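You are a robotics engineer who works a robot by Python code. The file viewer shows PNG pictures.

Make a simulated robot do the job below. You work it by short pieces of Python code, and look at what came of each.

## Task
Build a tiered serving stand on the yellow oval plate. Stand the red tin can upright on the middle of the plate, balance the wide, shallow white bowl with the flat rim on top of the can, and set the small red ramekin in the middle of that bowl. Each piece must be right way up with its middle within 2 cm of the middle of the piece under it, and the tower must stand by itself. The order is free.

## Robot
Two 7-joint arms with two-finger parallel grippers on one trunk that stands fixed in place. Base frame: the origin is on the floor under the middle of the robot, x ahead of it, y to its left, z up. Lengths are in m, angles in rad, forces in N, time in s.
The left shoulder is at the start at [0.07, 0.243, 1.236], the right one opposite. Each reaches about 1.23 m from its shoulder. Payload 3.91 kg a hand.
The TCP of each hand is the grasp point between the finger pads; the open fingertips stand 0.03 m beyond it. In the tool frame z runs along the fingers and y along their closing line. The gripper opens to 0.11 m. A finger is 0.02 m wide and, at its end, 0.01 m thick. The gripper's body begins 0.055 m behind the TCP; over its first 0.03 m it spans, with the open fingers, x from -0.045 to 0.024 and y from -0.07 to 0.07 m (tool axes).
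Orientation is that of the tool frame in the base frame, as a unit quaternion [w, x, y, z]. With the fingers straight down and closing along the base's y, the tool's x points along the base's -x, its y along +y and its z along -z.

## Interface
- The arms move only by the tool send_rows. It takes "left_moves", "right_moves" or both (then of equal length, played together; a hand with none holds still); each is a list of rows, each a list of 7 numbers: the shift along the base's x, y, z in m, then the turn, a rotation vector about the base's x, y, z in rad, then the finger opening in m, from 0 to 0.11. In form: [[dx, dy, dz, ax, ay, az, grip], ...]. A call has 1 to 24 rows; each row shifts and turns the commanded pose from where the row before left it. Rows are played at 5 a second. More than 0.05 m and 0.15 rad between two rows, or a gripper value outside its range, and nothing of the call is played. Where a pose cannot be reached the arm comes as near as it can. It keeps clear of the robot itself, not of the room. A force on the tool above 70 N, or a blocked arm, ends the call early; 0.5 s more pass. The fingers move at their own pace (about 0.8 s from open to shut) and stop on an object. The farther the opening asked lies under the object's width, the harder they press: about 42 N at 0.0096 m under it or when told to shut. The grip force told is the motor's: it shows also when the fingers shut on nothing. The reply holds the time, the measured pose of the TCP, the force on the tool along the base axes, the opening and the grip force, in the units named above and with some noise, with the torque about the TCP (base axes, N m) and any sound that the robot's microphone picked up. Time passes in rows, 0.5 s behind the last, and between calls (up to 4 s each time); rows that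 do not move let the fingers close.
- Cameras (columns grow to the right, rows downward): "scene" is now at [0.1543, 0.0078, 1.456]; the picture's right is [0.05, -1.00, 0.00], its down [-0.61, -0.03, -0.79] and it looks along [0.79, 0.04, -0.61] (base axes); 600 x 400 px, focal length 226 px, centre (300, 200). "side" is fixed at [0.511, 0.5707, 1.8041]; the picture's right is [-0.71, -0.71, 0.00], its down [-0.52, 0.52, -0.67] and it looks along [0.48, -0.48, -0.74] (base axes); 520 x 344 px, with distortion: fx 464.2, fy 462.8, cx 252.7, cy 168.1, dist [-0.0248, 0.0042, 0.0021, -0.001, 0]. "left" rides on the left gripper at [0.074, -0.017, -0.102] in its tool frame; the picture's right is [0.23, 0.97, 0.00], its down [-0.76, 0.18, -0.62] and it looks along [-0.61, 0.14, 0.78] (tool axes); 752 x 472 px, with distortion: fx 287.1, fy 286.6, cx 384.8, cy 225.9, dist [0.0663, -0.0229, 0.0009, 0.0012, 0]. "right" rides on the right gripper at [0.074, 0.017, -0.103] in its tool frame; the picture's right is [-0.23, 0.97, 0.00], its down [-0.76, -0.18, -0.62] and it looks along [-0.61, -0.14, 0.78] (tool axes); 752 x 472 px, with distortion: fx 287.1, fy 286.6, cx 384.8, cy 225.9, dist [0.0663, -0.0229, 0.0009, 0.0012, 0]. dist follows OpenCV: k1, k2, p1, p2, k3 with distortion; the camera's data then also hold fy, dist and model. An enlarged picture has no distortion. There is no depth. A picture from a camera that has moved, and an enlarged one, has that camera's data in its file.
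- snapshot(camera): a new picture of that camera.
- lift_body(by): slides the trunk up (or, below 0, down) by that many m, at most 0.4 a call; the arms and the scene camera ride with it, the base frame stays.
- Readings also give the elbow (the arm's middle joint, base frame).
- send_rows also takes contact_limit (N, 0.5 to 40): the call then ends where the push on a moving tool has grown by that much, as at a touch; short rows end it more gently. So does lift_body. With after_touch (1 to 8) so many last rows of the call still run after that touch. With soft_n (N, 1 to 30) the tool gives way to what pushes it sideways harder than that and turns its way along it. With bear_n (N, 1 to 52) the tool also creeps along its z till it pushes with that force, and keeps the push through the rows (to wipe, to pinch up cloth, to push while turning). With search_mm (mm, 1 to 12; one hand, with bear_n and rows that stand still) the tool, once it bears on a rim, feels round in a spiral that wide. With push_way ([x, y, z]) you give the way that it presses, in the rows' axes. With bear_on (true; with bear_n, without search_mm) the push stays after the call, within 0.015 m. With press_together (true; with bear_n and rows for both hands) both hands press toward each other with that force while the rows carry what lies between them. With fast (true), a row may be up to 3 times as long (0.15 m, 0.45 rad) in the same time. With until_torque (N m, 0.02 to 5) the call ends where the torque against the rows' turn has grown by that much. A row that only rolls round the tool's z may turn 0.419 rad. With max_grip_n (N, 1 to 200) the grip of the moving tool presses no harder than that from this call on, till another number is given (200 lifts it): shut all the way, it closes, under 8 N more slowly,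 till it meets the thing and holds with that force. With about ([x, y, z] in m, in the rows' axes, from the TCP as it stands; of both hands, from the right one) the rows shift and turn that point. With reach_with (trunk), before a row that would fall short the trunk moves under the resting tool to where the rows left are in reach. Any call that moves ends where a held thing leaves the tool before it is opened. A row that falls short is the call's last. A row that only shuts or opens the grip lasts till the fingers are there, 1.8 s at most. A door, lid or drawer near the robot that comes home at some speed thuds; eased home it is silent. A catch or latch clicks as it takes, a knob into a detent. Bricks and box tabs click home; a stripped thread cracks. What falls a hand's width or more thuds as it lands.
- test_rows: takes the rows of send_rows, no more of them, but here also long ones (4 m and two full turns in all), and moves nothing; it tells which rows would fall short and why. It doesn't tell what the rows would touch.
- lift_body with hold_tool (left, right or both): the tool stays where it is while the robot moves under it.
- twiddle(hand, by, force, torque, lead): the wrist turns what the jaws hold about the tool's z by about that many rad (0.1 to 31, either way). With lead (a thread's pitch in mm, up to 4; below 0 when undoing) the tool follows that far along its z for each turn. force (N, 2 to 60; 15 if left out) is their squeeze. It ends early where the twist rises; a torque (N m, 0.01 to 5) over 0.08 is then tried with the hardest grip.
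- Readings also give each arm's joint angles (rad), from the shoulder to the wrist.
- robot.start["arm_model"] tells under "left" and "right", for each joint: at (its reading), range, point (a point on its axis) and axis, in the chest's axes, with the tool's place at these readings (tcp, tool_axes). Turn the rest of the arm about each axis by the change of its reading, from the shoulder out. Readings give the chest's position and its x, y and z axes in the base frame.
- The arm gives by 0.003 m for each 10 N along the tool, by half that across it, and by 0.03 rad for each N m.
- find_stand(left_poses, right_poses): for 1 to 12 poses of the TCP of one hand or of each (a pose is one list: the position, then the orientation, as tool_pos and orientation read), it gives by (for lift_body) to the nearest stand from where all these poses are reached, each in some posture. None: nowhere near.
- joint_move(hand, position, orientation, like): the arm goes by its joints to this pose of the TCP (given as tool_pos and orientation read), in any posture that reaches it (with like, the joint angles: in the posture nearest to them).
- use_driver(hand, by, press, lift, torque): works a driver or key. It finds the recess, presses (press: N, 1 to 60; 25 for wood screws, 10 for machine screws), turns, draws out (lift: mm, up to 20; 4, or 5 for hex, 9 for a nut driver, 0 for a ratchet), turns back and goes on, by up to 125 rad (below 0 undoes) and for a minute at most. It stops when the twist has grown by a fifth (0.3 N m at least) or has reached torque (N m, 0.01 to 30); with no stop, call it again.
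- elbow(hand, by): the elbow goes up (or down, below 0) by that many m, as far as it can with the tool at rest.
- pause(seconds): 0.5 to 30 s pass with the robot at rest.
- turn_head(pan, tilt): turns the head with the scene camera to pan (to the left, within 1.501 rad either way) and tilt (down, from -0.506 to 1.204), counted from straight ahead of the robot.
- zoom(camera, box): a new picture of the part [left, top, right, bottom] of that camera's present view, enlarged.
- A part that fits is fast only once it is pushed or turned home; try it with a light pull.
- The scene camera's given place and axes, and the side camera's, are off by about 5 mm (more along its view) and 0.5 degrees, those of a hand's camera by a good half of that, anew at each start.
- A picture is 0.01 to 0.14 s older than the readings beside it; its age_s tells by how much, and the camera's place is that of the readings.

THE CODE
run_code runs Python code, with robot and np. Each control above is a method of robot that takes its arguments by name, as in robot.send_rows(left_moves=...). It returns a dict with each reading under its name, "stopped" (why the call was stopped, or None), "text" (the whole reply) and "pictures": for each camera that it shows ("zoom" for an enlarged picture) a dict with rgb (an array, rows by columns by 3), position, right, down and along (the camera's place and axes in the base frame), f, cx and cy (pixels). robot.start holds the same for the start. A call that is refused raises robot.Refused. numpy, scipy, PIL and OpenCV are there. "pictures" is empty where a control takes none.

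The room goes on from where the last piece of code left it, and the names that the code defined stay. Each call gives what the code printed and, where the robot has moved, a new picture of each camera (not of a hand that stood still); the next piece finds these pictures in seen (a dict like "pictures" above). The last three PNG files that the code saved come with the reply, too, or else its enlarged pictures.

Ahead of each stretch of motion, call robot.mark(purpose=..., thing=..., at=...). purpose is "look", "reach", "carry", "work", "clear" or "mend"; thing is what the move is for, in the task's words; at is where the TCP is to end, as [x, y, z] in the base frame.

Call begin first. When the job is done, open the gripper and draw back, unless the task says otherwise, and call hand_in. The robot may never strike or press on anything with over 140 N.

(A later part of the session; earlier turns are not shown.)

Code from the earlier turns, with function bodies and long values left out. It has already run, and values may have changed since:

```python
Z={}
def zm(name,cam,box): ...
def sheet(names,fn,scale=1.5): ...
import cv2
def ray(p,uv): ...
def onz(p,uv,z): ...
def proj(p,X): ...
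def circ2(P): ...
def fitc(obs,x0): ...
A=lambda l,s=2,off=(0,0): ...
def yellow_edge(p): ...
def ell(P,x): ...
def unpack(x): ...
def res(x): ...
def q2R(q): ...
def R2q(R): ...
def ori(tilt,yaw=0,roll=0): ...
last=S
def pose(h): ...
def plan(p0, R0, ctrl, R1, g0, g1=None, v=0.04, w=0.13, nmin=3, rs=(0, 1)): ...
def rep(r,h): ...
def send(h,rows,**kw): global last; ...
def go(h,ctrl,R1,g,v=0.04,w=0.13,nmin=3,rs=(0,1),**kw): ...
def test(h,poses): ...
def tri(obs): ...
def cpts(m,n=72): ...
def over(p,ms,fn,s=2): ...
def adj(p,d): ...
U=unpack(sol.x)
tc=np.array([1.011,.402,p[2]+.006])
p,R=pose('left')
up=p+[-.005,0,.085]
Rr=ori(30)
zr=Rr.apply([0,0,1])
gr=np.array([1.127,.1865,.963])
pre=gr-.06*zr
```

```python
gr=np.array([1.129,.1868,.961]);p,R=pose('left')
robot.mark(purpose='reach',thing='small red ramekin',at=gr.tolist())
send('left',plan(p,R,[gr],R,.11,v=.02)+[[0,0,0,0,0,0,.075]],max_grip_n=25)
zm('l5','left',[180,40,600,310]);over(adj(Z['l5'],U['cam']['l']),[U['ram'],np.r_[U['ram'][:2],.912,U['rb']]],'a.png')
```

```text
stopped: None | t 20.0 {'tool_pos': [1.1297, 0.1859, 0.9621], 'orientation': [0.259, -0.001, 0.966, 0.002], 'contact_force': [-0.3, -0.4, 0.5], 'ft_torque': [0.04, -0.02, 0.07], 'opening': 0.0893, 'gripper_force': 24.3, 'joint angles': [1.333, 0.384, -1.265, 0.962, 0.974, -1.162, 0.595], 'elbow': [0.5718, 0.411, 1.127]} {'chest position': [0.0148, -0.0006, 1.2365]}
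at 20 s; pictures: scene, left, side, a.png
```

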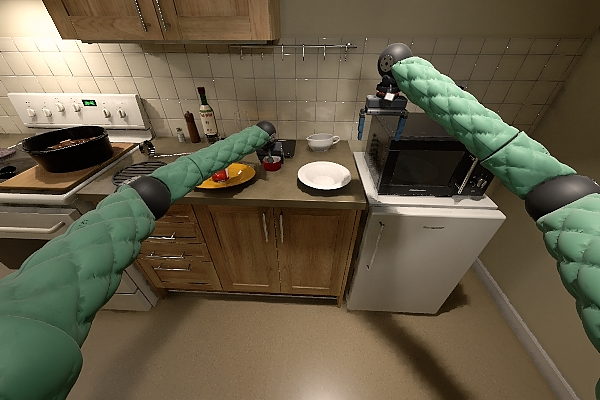

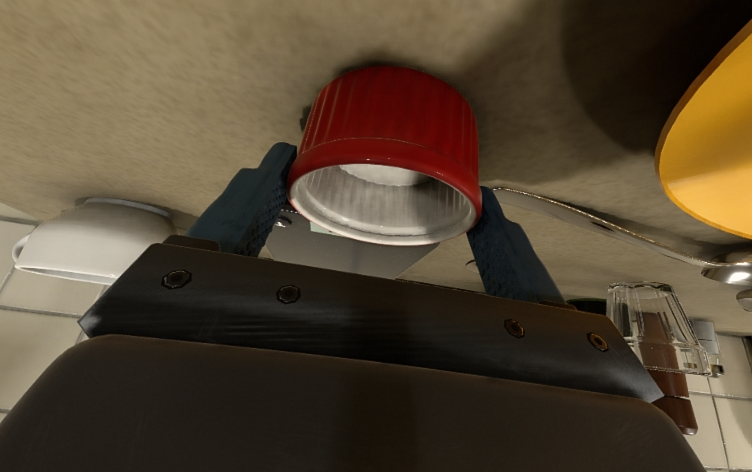

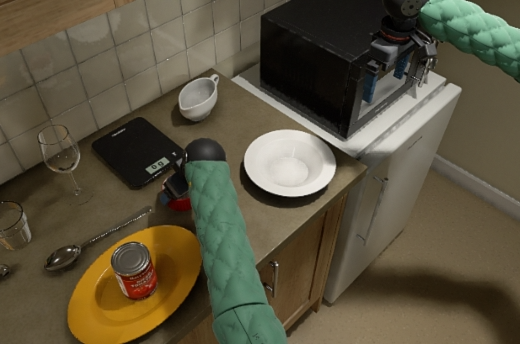

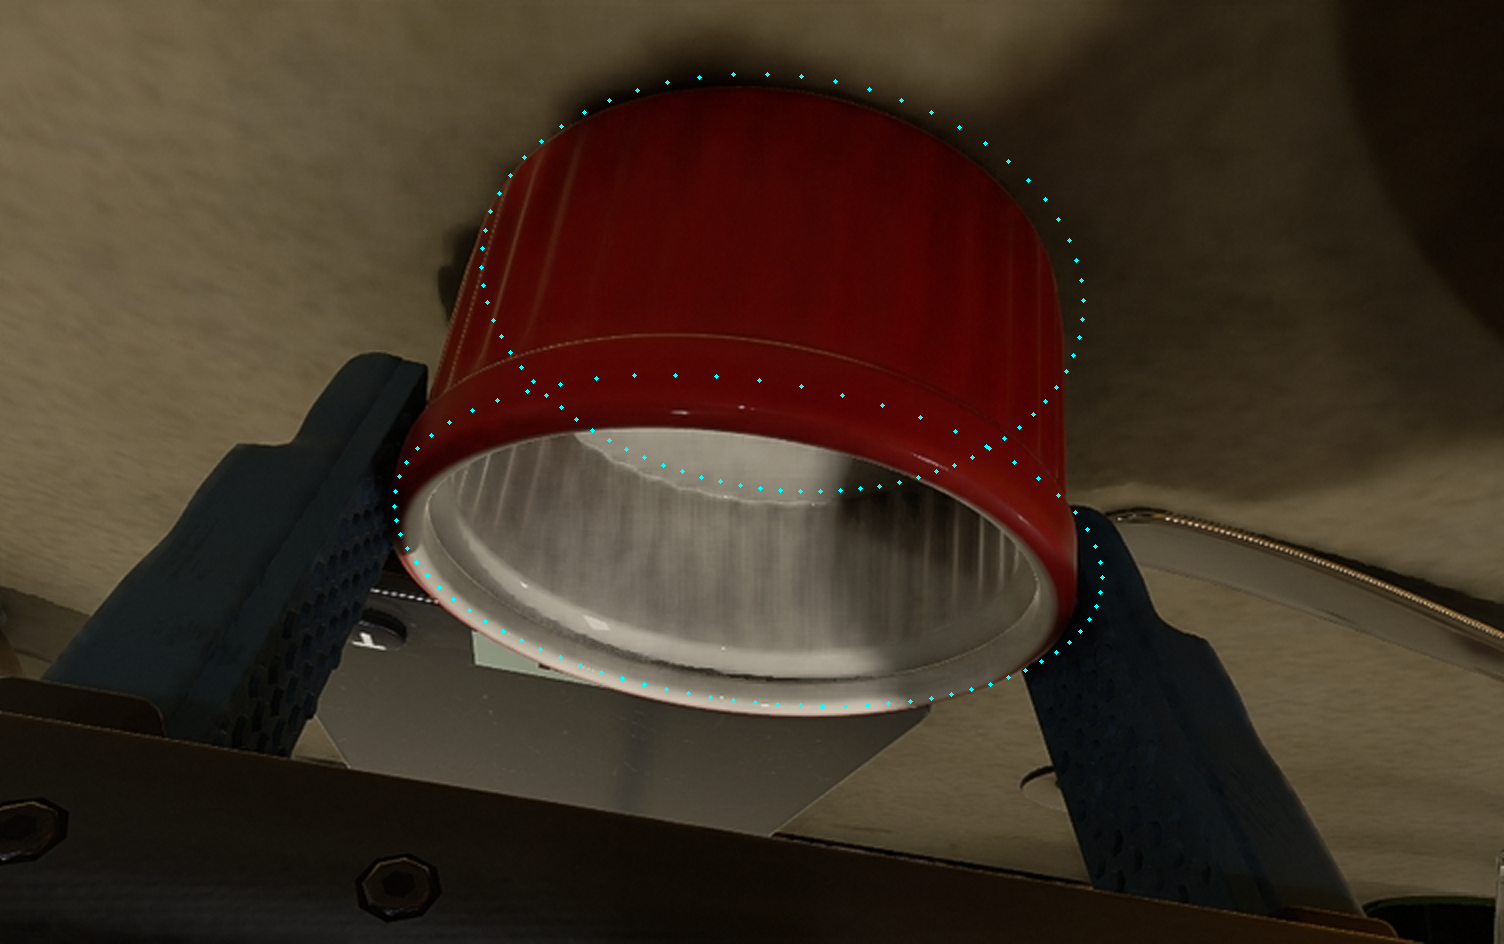

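```python
p,R=pose('left');ram_grasp=p.copy();park=np.array([1.0,.62,1.16])
robot.mark(purpose='carry',thing='small red ramekin',at=park.tolist())
go('left',[p+[-.02,0,.2],[1.02,.33,1.17],park],None,.075,v=.04)
zm('d6','side',[70,215,210,344]);zm('s6','scene',[175,140,265,200])
ms=[U['plate'],np.r_[U['plate'][:2],.916,.0373],np.r_[U['plate'][:2],1.025,.0373]]
over(adj(Z['d6'],U['cam']['d']),ms,'a.png');over(adj(Z['s6'],U['cam']['s']),ms,'b.png')
```

```text
stopped: stopped in row 7 (left hand): the held thing left the tool; the commanded pose is now the measured one | t 21.8 {'tool_pos': [1.098, 0.2206, 1.0892], 'orientation': [0.26, -0.001, 0.966, 0.002], 'contact_force': [-0.2, -0.1, -0.1], 'ft_torque': [-0.01, 0.0, 0.04], 'opening': 0.0742, 'gripper_force': 0.0, 'joint angles': [1.424, 0.489, -1.22, 1.131, 1.025, -1.321, 0.606], 'elbow': [0.5606, 0.4664, 1.1775]} {'chest position': [0.0149, -0.0003, 1.2329]}
at 22 s; pictures: scene, left, side, a.png, b.png
```

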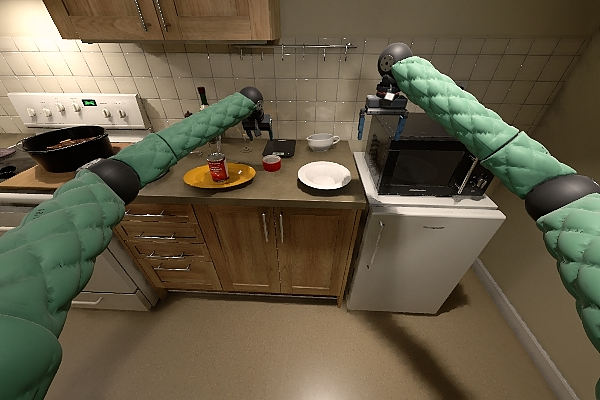

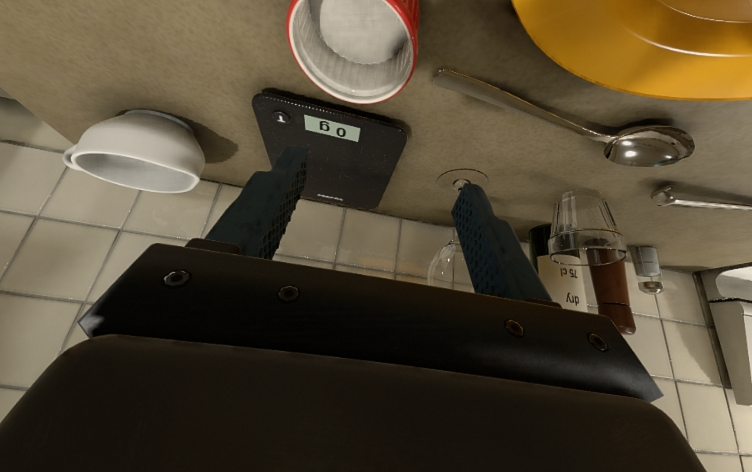

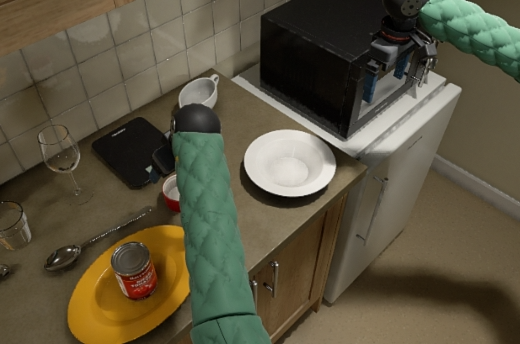

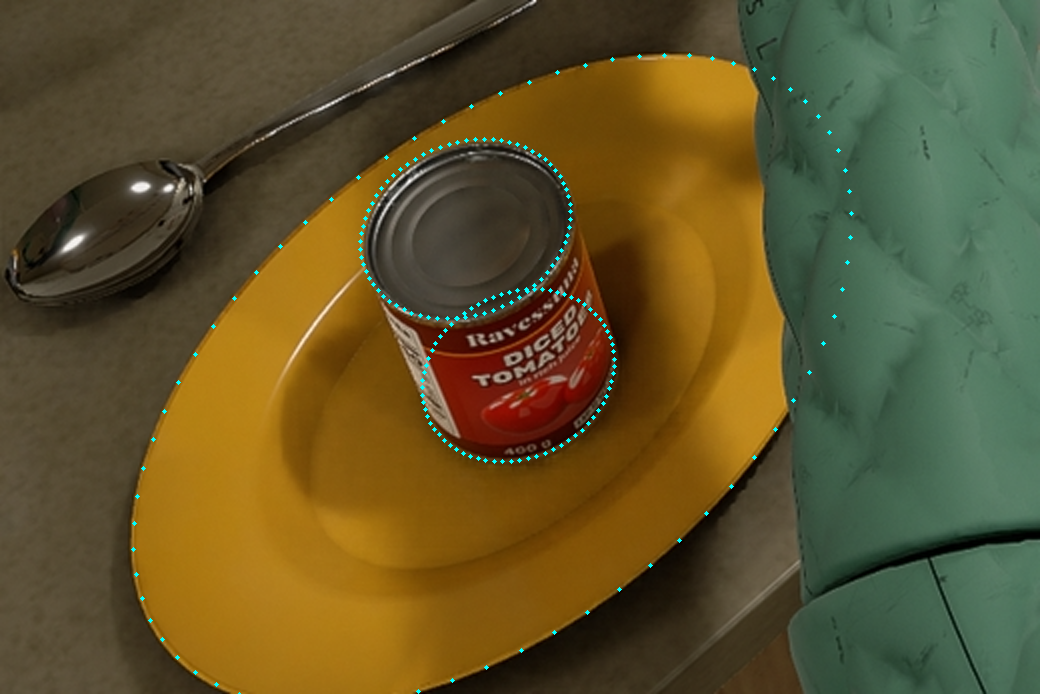

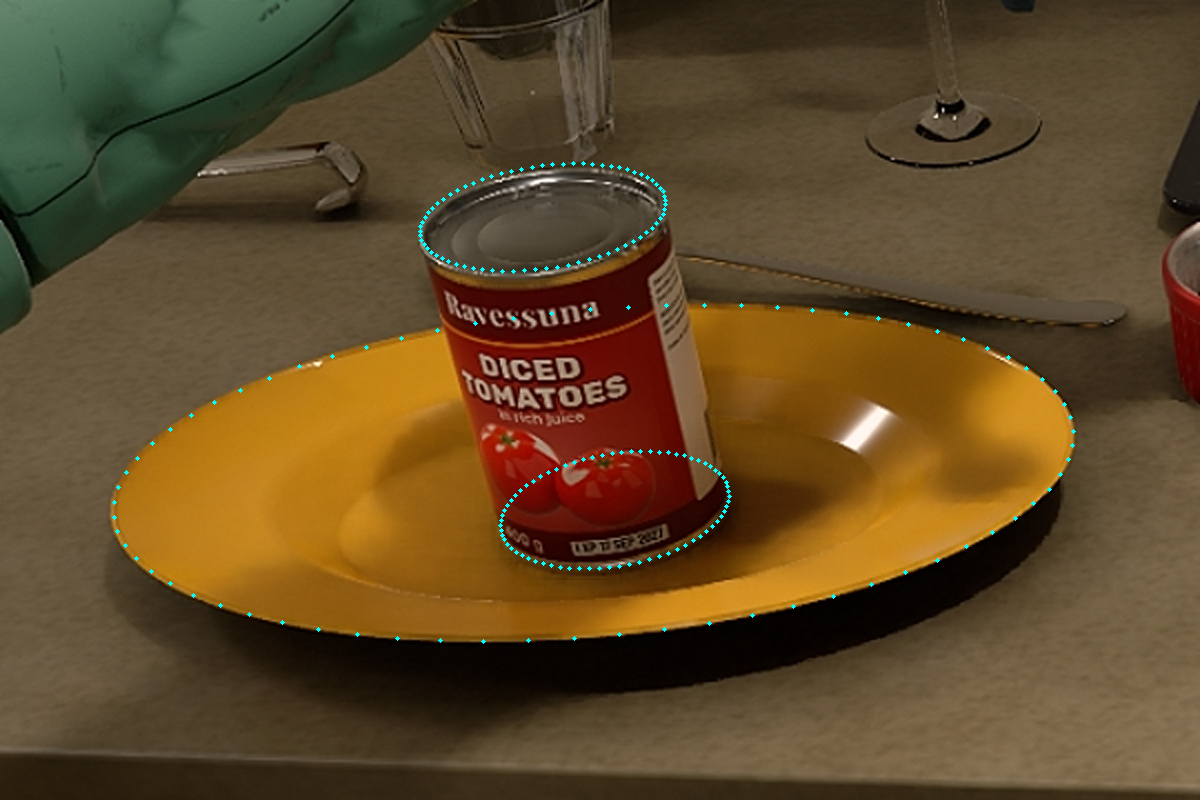

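```python
print(last['text'])
zm('l7','left',[220,0,520,190]);zm('s7','scene',[240,110,310,180]);zm('d7','side',[140,155,225,220])
ms=[U['ram'],np.r_[U['ram'][:2],.912,U['rb']]]
over(adj(Z['l7'],U['cam']['l']),ms,'a.png');over(adj(Z['s7'],U['cam']['s']),ms,'b.png');over(adj(Z['d7'],U['cam']['d']),ms,'c.png')
```

```text
time: 21.8
left_tool_pos: [1.098, 0.2206, 1.0892]
left_orientation: [0.26, -0.001, 0.966, 0.002]
left_contact_force: [-0.2, -0.1, -0.1]
left_ft_torque: [-0.01, 0.0, 0.04]
left_opening: 0.0742
left_gripper_force: 0.0
left_joint angles: [1.424, 0.489, -1.22, 1.131, 1.025, -1.321, 0.606]
left_elbow: [0.5606, 0.4664, 1.1775]
right_tool_pos: [0.89, -0.2184, 1.1921]
right_orientation: [-0.001, 0.0, 1.0, 0.0]
right_contact_force: [0.0, -0.7, 0.5]
right_ft_torque: [-0.04, -0.01, -0.01]
right_opening: 0.1103
right_gripper_force: 0.1
right_joint angles: [1.41, 0.588, -1.004, 1.475, 1.363, -2.021, 0.798]
right_elbow: [0.5366, -0.5159, 1.1794]
left joints allow a turn about the tool's z of: [3.665, -3.316]
trunk travel left (down, up): [-0.681, 0.259]
chest position: [0.0149, -0.0003, 1.2329]
chest axes: [[0.9999, -0.0005, -0.0117], [0.0005, 1.0, -0.0002], [0.0117, 0.0002, 0.9999]]
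head pan, tilt: [0.054, 0.644]
stopped in row 7 (left hand): the held thing left the tool; the commanded pose is now the measured one
at 22 s; pictures: a.png, b.png, c.png
```

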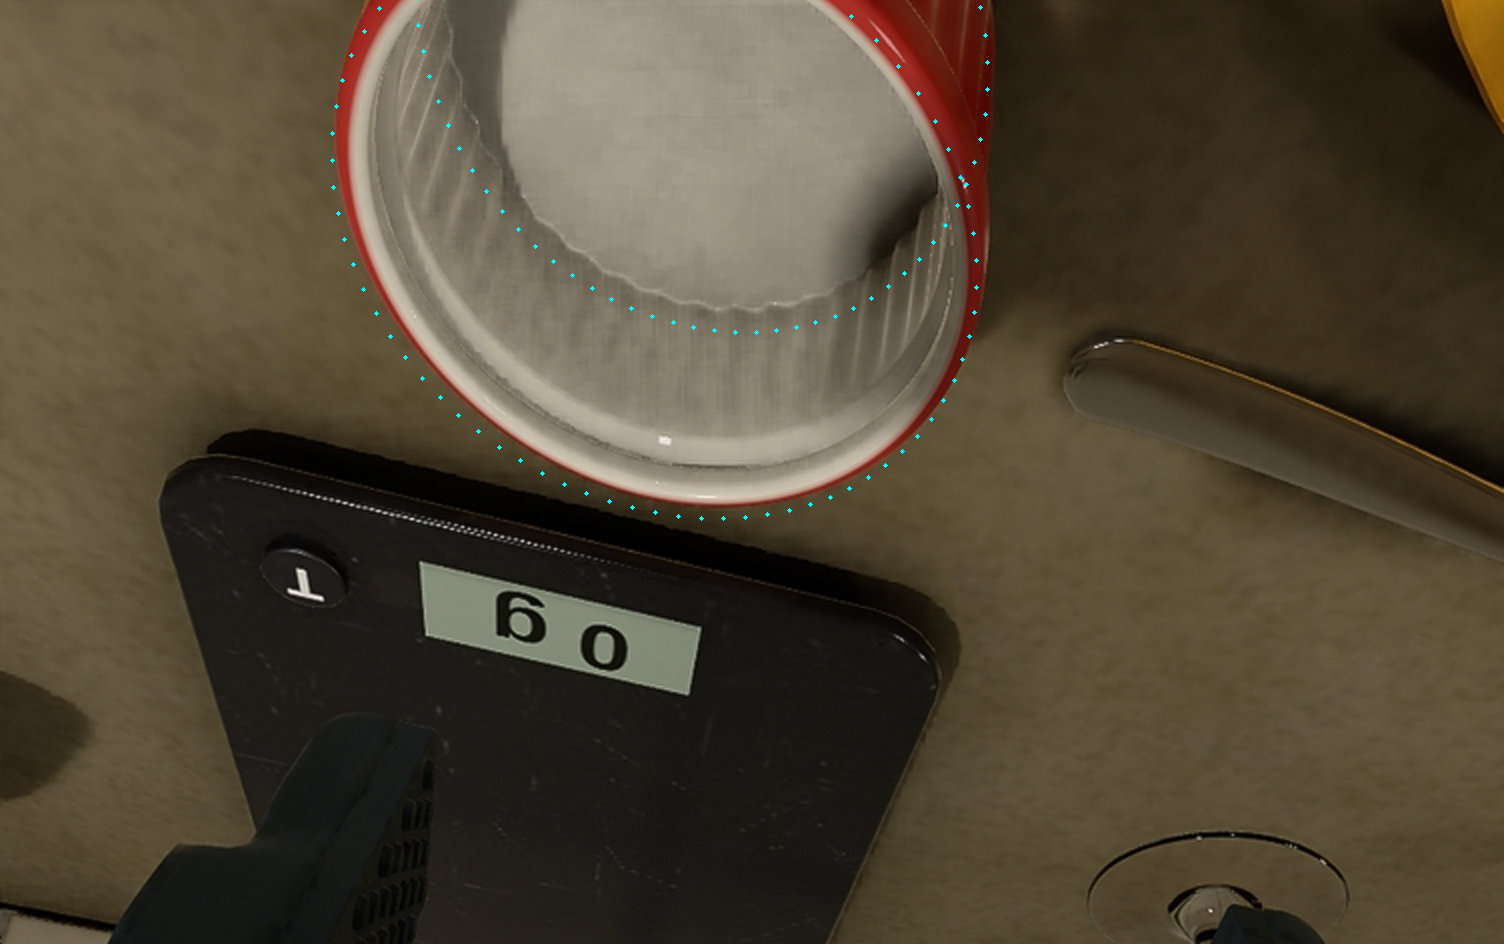

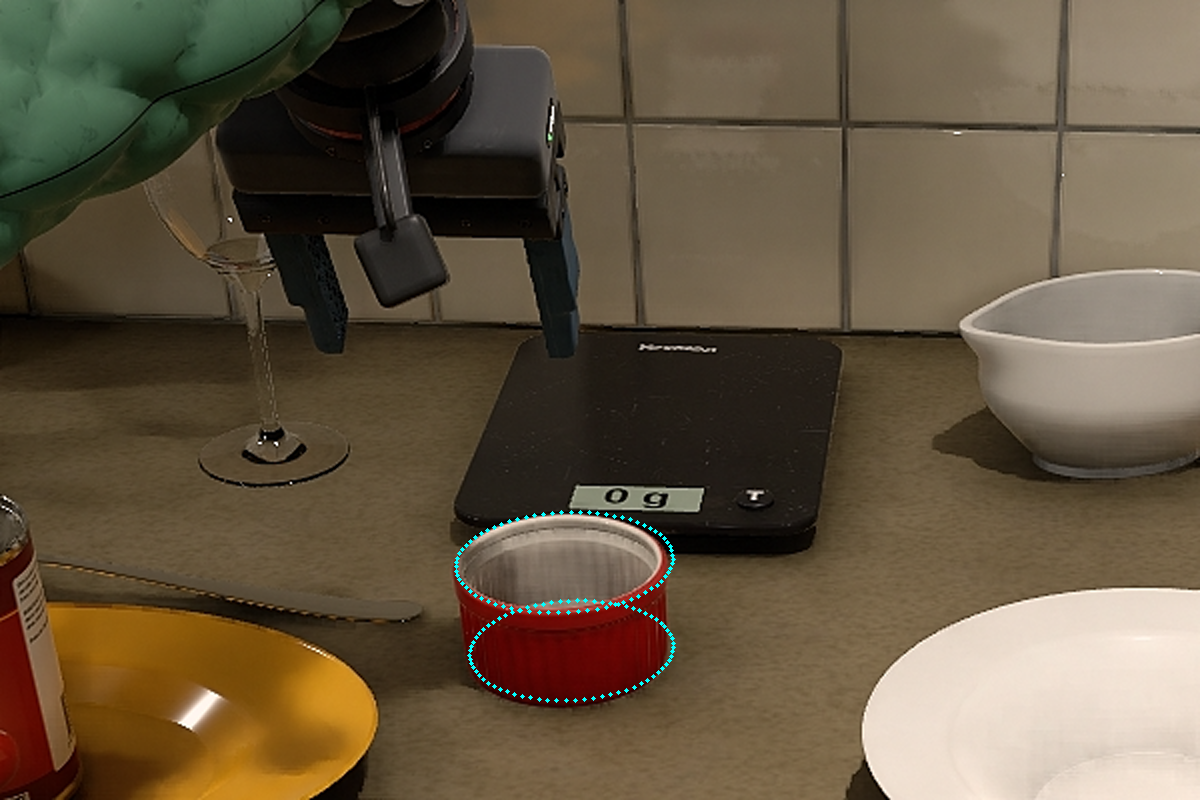

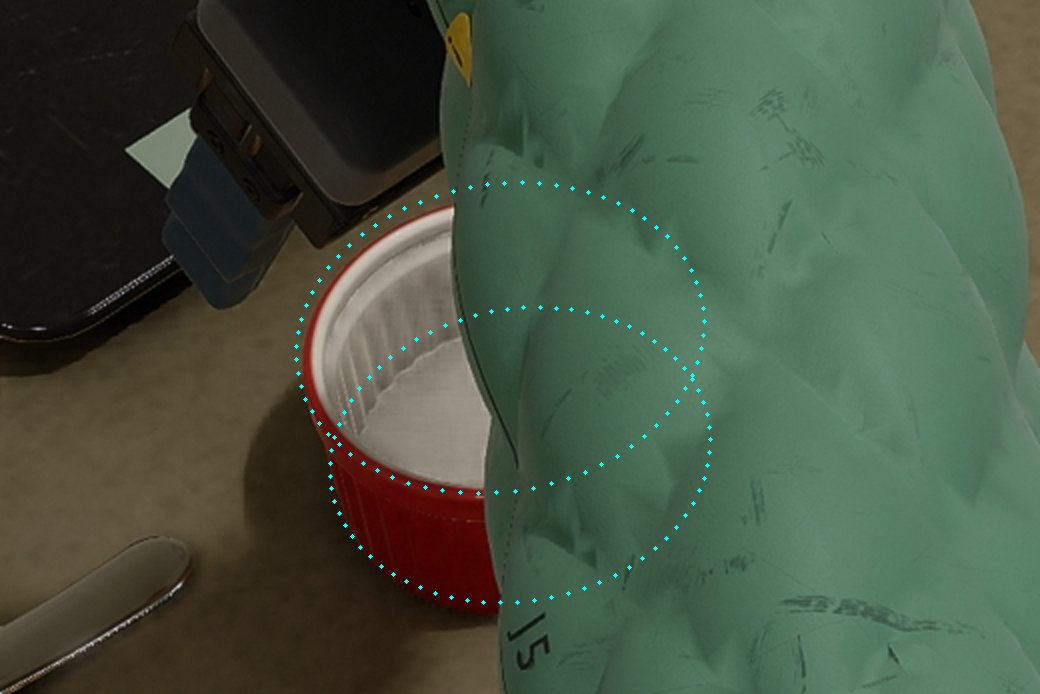

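```python
def C(n): return adj(Z[n],U['cam'][n[0]])
w4=A([(446,315),(470,255),(550,208),(660,193),(780,207),(890,252),(960,310),(983,370),(960,445),(880,503),(760,520),(620,502),(510,440),(460,375)])
w5=A([(405,530),(440,478),(530,440),(660,427),(800,442),(930,480),(1020,535),(1058,600),(1030,662),(930,703),(800,714),(640,696),(500,640),(425,578)])
w7=A([(348,130),(370,40),(365,250),(440,375),(560,465),(710,501),(850,470),(935,385),(968,260),(935,130),(860,25)])
for z in(.951,.953,.955,.957):
    print(z,[circ2(onz(C(n),w,z)) for n,w in(('l4',w4),('l5',w5),('l7',w7))])
```

```text
0.951 [array([1.1439, 0.1876, 0.0447]), array([1.1494, 0.1873, 0.0465]), array([1.1357, 0.1863, 0.0443])]
0.953 [array([1.1411, 0.1873, 0.0439]), array([1.145 , 0.1866, 0.045 ]), array([1.1341, 0.1865, 0.0439])]
0.955 [array([1.1382, 0.1869, 0.0431]), array([1.1406, 0.186 , 0.0435]), array([1.1325, 0.1867, 0.0434])]
0.957 [array([1.1354, 0.1866, 0.0423]), array([1.1361, 0.1853, 0.042 ]), array([1.1308, 0.1869, 0.0429])]
at 22 s; pictures: none, as the robot has not moved
```

```python
Rr=ori(23);zr=Rr.apply([0,0,1]);gr=np.array([1.1275,.1868,.955]);p,R=pose('left')
rows=plan(p,R,[gr-.09*zr,gr-.06*zr,gr],Rr,.11,v=.025,rs=(0,.6))
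t=robot.test_rows(left_moves=rows)['text'];print(t)
if 'every row' in t:
    robot.mark(purpose='mend',thing='small red ramekin',at=gr.tolist())
    send('left',rows+[[0,0,0,0,0,0,0.0]],max_grip_n=200)
    zm('l8','left',[180,40,600,310]);over(C('l8'),[[1.1317,.1868,.956,.043]],'a.png')
    zm('s8','scene',[245,135,300,175]);over(C('s8'),[],'b.png')
```

```text
every row is in reach
stopped: None | t 25.6 {'tool_pos': [1.1277, 0.187, 0.954], 'orientation': [0.198, -0.002, 0.98, 0.001], 'contact_force': [-0.8, 0.4, 0.2], 'ft_torque': [-0.02, 0.01, 0.01], 'opening': 0.0895, 'gripper_force': 41.6, 'joint angles': [1.346, 0.34, -1.246, 0.867, 1.051, -1.258, 0.517], 'elbow': [0.5823, 0.3894, 1.1332]} {'chest position': [0.015, -0.0003, 1.2353]}
at 26 s; pictures: scene, left, side, a.png, b.png
```

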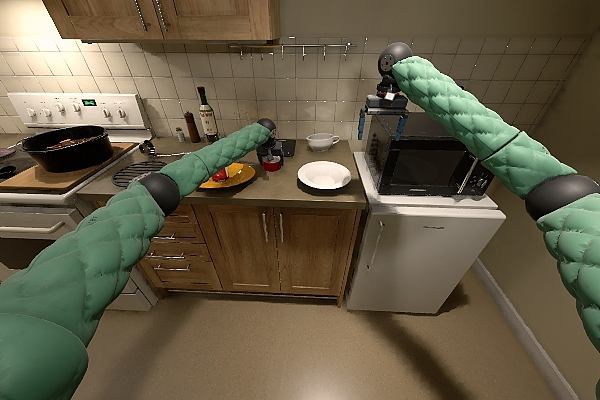

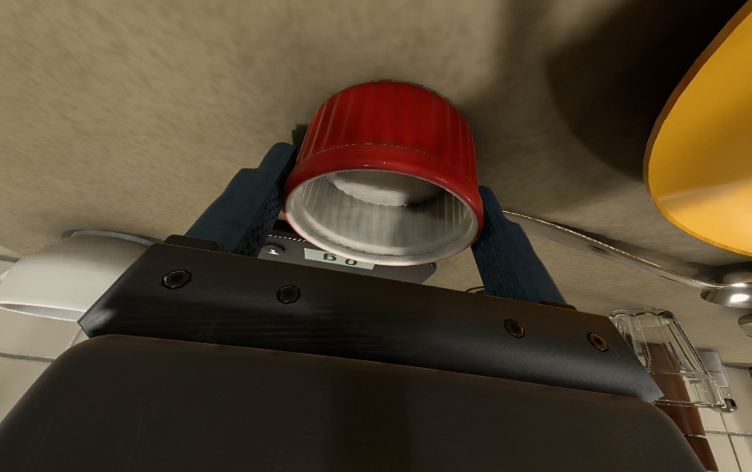

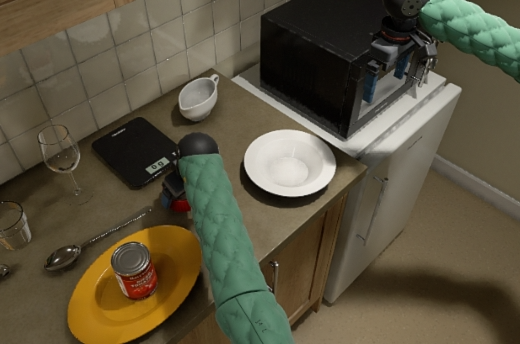

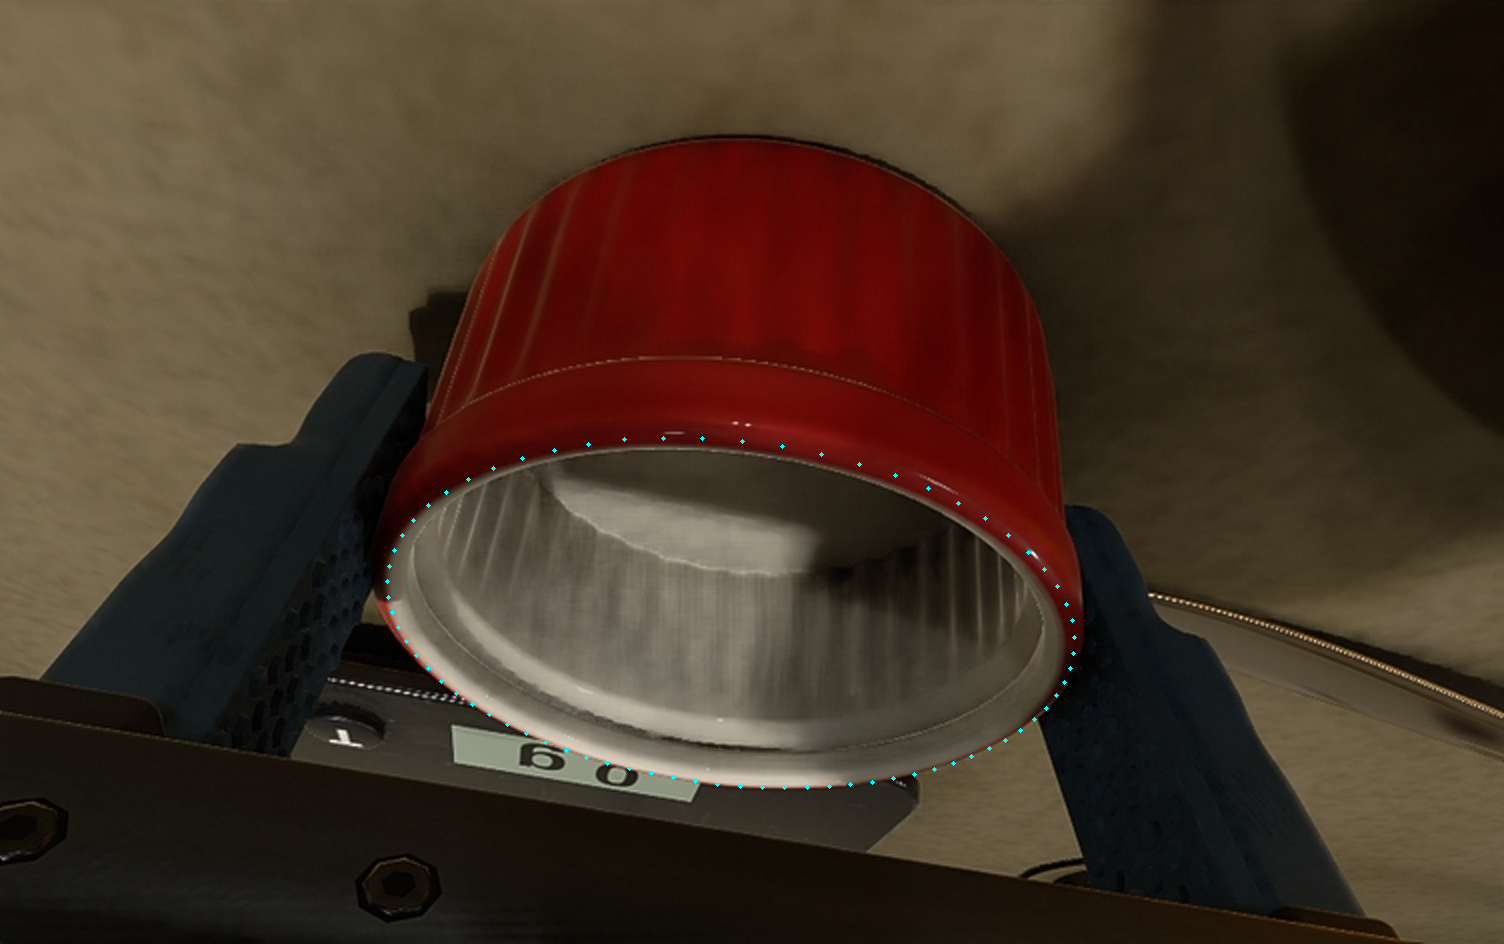

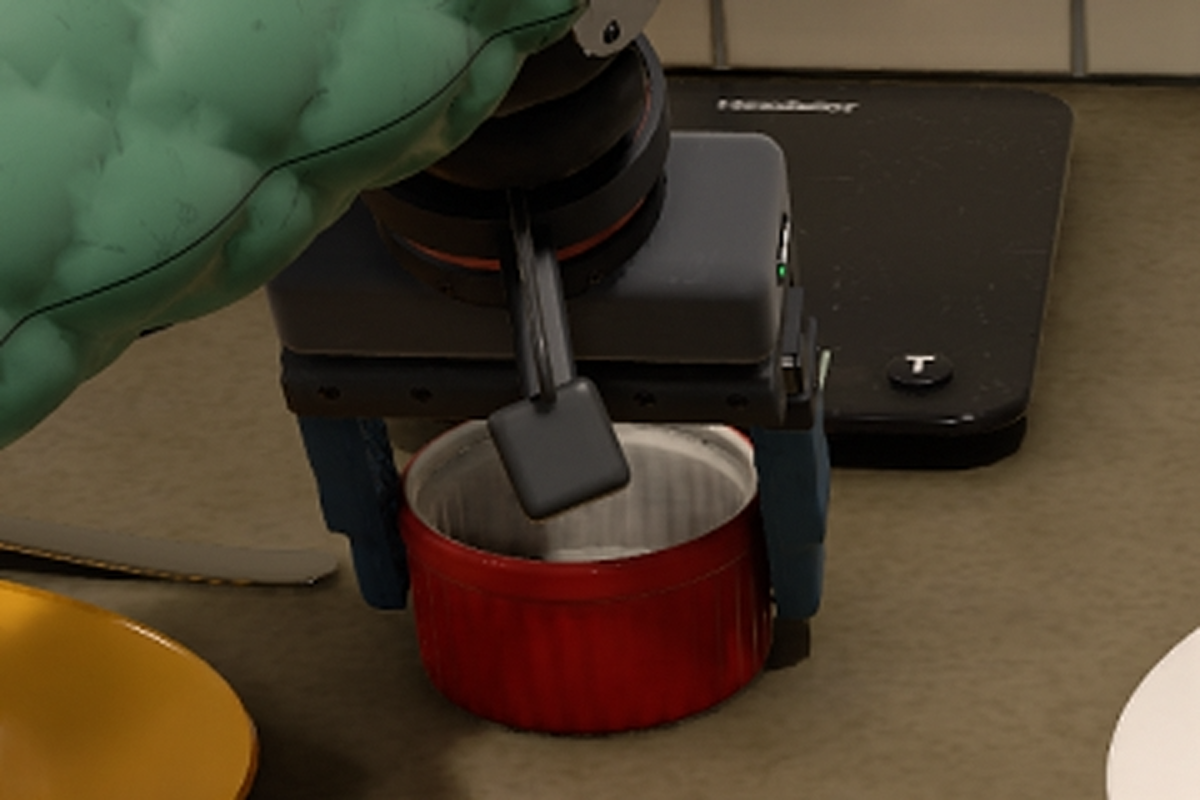

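```python
p,R=pose('left');ram_grasp=p.copy()
robot.mark(purpose='carry',thing='small red ramekin',at=park.tolist())
send('left',plan(p,R,[p+[0,0,.02]],R,0.0,v=.007)+[[0]*7]*4)
zm('l9','left',[180,40,600,310])
def shift(a,b,box):
    x0,y0,x1,y1=box;g=lambda n:cv2.cvtColor(Z[n]['rgb'],cv2.COLOR_RGB2GRAY).astype(np.float32)
    m=cv2.matchTemplate(g(b),g(a)[y0:y1,x0:x1],cv2.TM_CCOEFF_NORMED);_,v,_,l=cv2.minMaxLoc(m);return l[0]-x0,l[1]-y0,round(v,3)
print(shift('l8','l9',(260,165,480,240)),shift('l8','l9',(300,355,480,400)))
over(C('l9'),[],'a.png')
```

```text
stopped: None | t 27.2 {'tool_pos': [1.1275, 0.186, 0.9761], 'orientation': [0.198, -0.002, 0.98, 0.001], 'contact_force': [0.1, 0.7, -1.8], 'mean force': [0.21, -0.1, -1.87], 'ft_torque': [-0.01, 0.0, -0.01], 'opening': 0.0895, 'gripper_force': 41.9, 'joint angles': [1.363, 0.34, -1.236, 0.876, 1.052, -1.283, 0.517], 'elbow': [0.5846, 0.39, 1.14]} {'chest position': [0.0151, -0.0003, 1.2354]}
(0, 0, 0.951) (0, 0, 0.862)
at 27 s; pictures: scene, left, side, a.png
```

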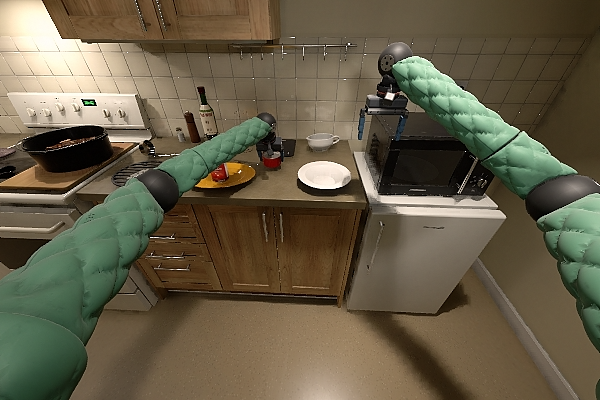

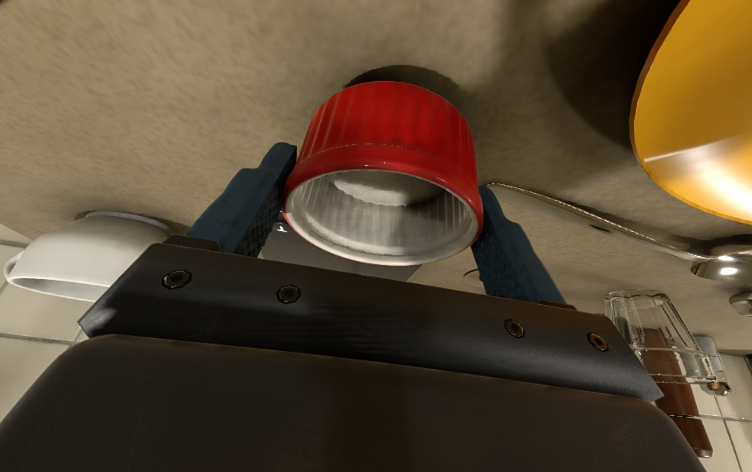

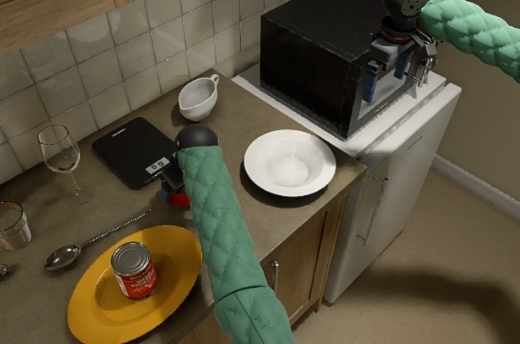

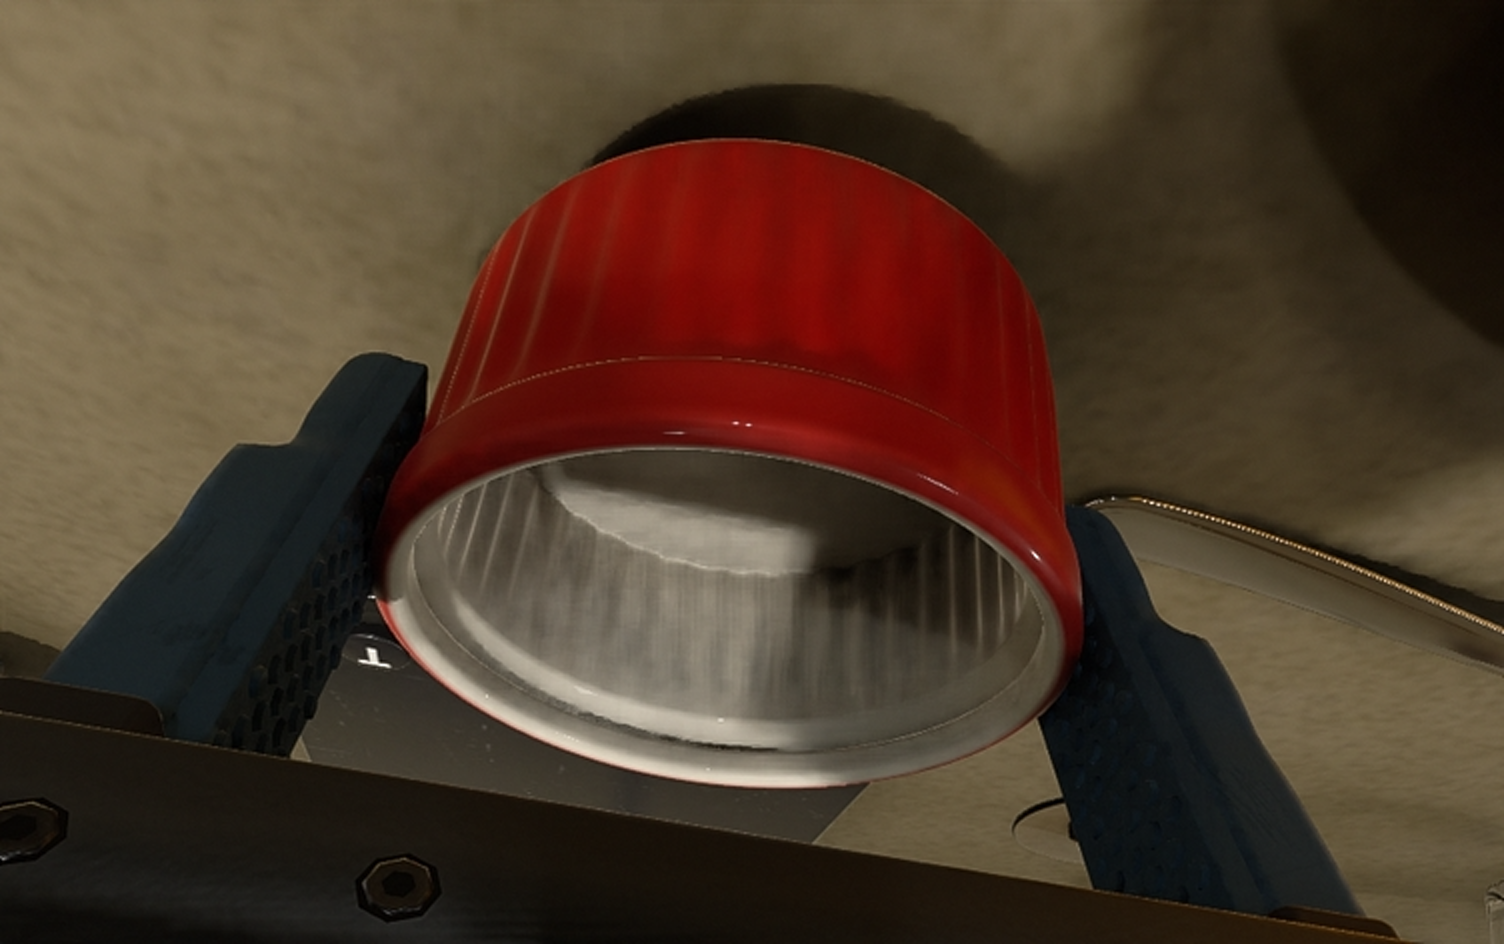

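```python
p,R=pose('left');park=np.array([1.0,.63,1.145])
robot.mark(purpose='carry',thing='small red ramekin',at=park.tolist())
go('left',[p+[-.01,0,.18],[1.02,.31,1.15],park],None,0.0,v=.036)
zm('l10','left',[180,40,600,310]);print(shift('l8','l10',(260,165,480,240)),shift('l8','l10',(300,355,480,400)))
zm('d10','side',[90,225,180,305]);zm('s10','scene',[190,143,250,190]);zm('l10c','left',[0,0,260,165])
ms=[np.r_[1.0095,.4012,.916,.0373],np.r_[1.0095,.4012,1.025,.0373]]
over(C('d10'),ms,'a.png');over(C('s10'),ms,'b.png');over(C('l10c'),ms,'c.png')
```

```text
stopped: None | t 32.5 {'tool_pos': [0.9986, 0.6325, 1.1442], 'orientation': [0.2, -0.001, 0.98, 0.0], 'contact_force': [-0.5, -0.5, -2.4], 'ft_torque': [-0.01, 0.0, 0.03], 'opening': 0.0895, 'gripper_force': 41.8, 'joint angles': [1.428, 0.913, -1.089, 1.089, 1.264, -1.438, 0.117], 'elbow': [0.4251, 0.6487, 1.2025]} {'chest position': [0.0142, 0.004, 1.2342]}
(0, 0, 0.65) (19, -322, 0.622)
at 32 s; pictures: scene, left, side, a.png, b.png, c.png
```

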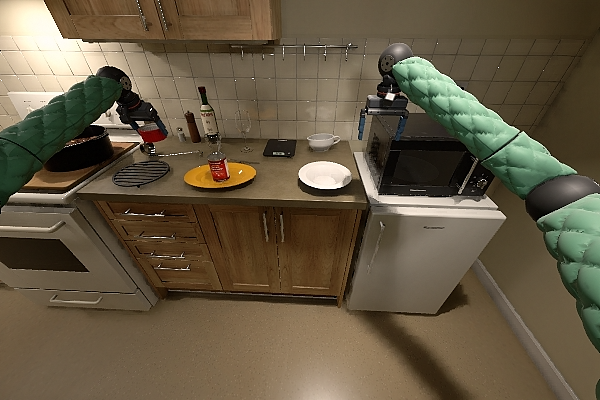

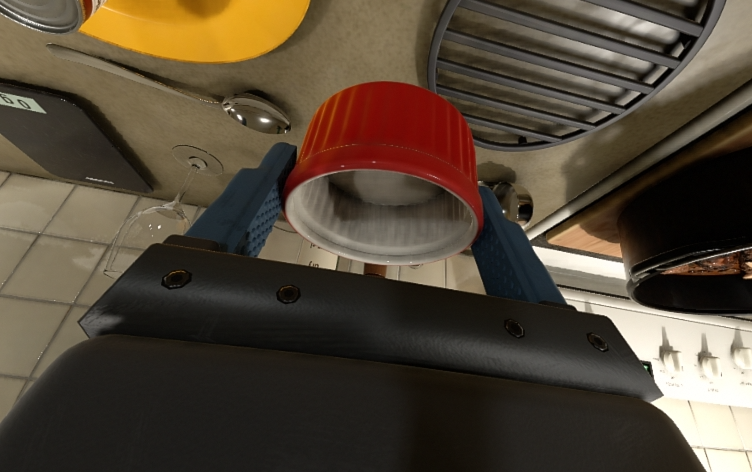

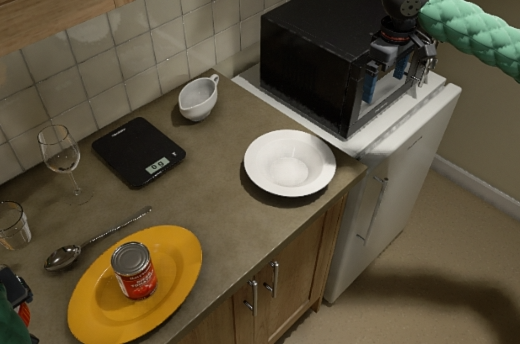

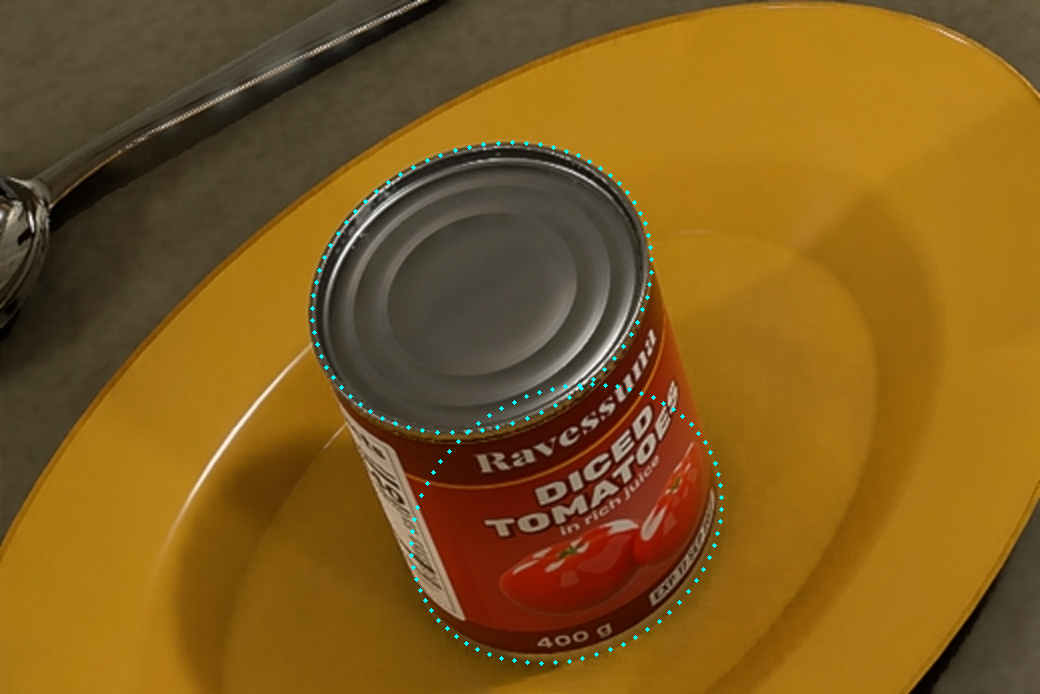

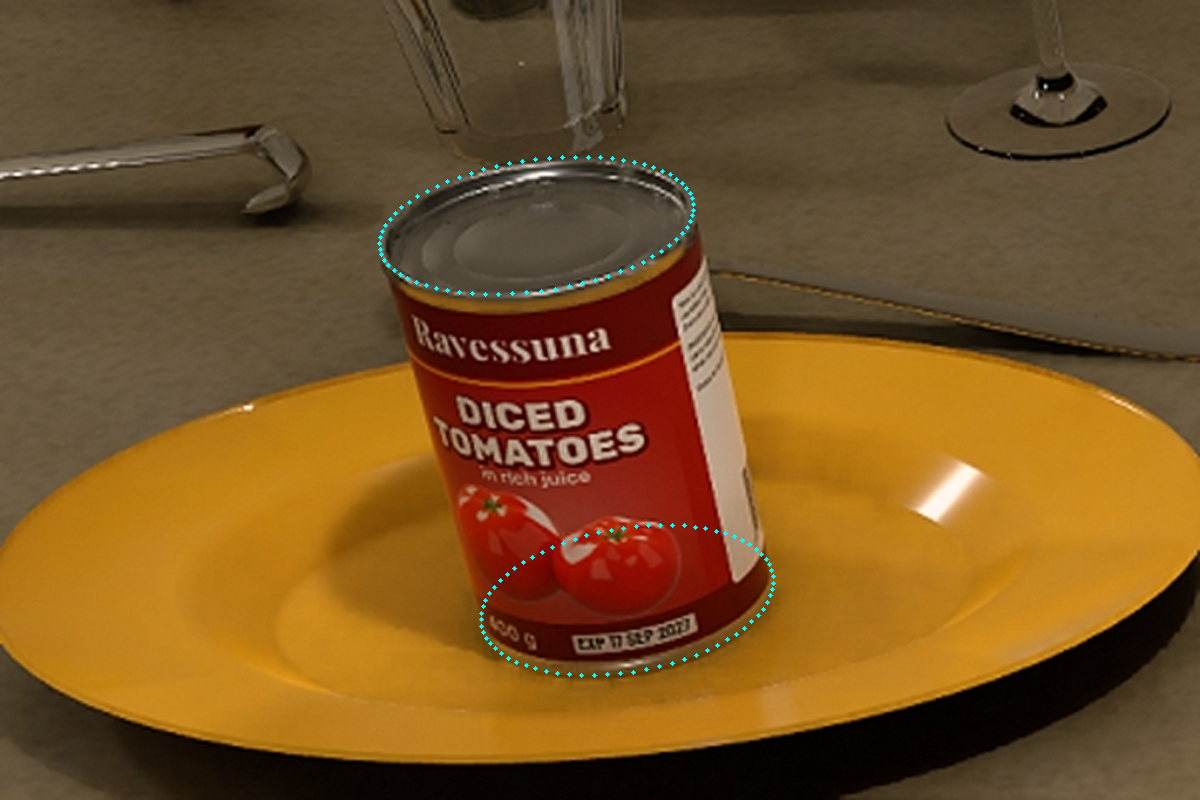

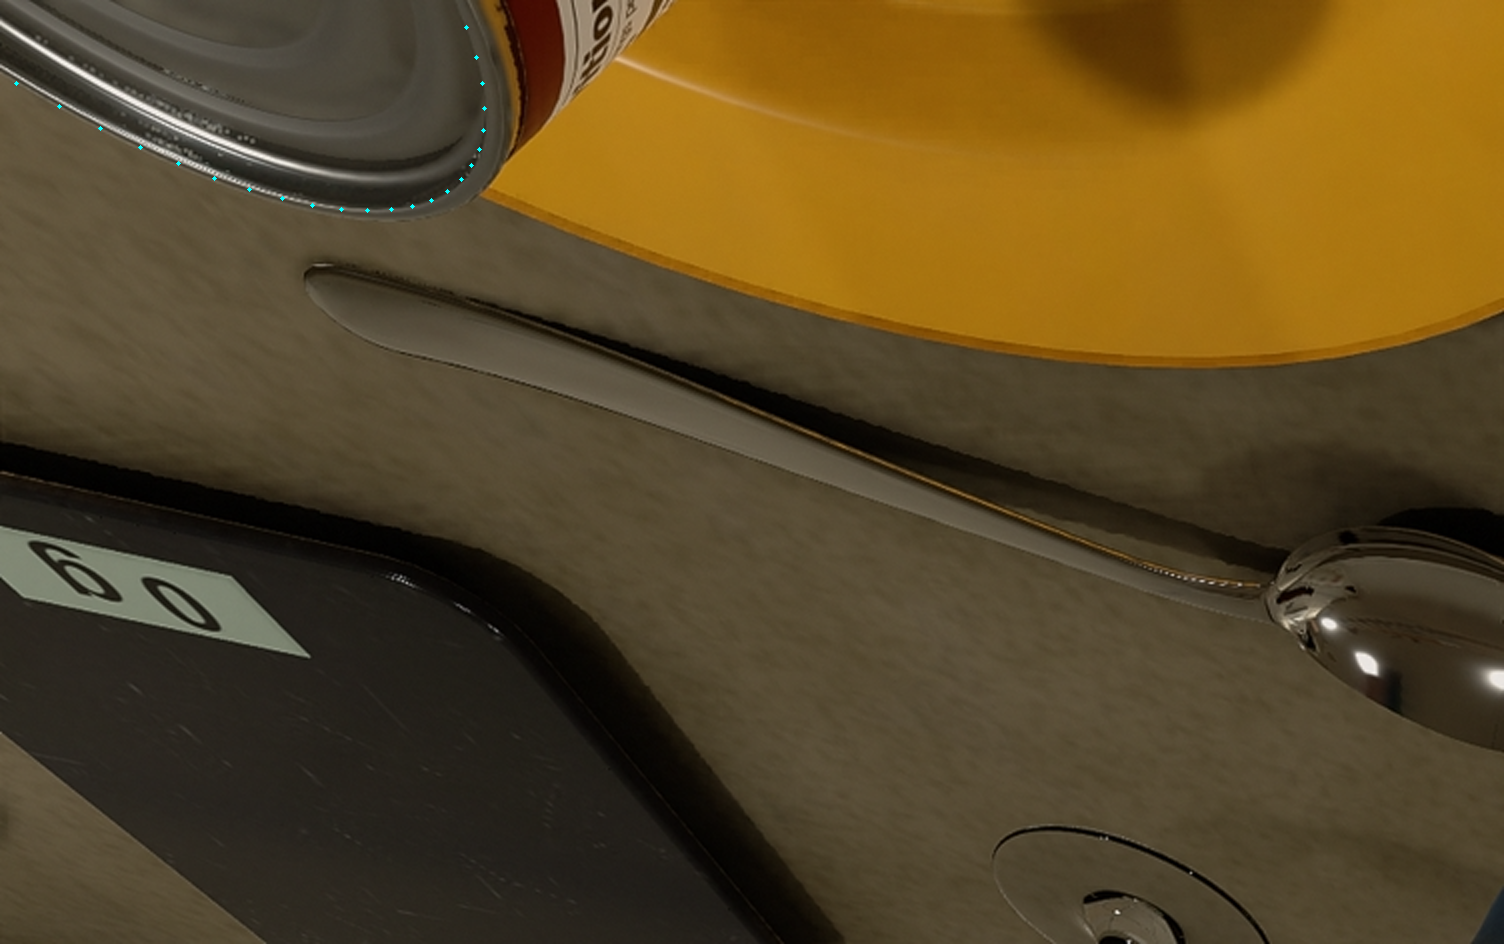

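```python
p,R=pose('right');bc=U['bowl'][:2].copy();yaw=15
for roll in(90,-90):print(roll,np.degrees((ori(82,yaw,roll)*R.inv()).magnitude()))
Rb=ori(82,yaw,90);zb=Rb.apply([0,0,1]);er=np.array([np.cos(np.radians(yaw)),np.sin(np.radians(yaw))])
gb=np.r_[bc-.116*er,.954];pre=gb-.06*zb
rows=plan(p,R,[[.83,-.16,1.10],pre-.035*zb+[0,0,.02],pre],Rb,.04,v=.035,w=.14,rs=(0,.95))
t=robot.test_rows(right_moves=rows)['text'];print(len(rows),t)
if 'every row' in t:
    robot.mark(purpose='reach',thing='wide, shallow white bowl',at=gb.tolist())
    send('right',rows)
    zm('r11','right',[200,40,580,280])
    over(C('r11'),[U['bowl'],np.r_[bc,.91,.05]],'a.png');print(last['left_opening'])
```

```text
90 106.57059071606858
-90 125.31397484020074
21 every row is in reach
stopped: None | t 37.8 {'tool_pos': [0.8359, -0.1044, 0.9633], 'orientation': [0.399, 0.459, 0.601, 0.519], 'contact_force': [-0.1, -0.3, 0.3], 'ft_torque': [-0.02, -0.01, -0.02], 'opening': 0.0397, 'gripper_force': 0.1, 'joint angles': [0.463, 0.506, -0.641, 1.993, -0.117, -0.789, 2.337], 'elbow': [0.3127, -0.4865, 0.8183]} {'chest position': [0.0118, 0.0024, 1.2348]}
0.0895
at 38 s; pictures: scene, right, side, a.png
```

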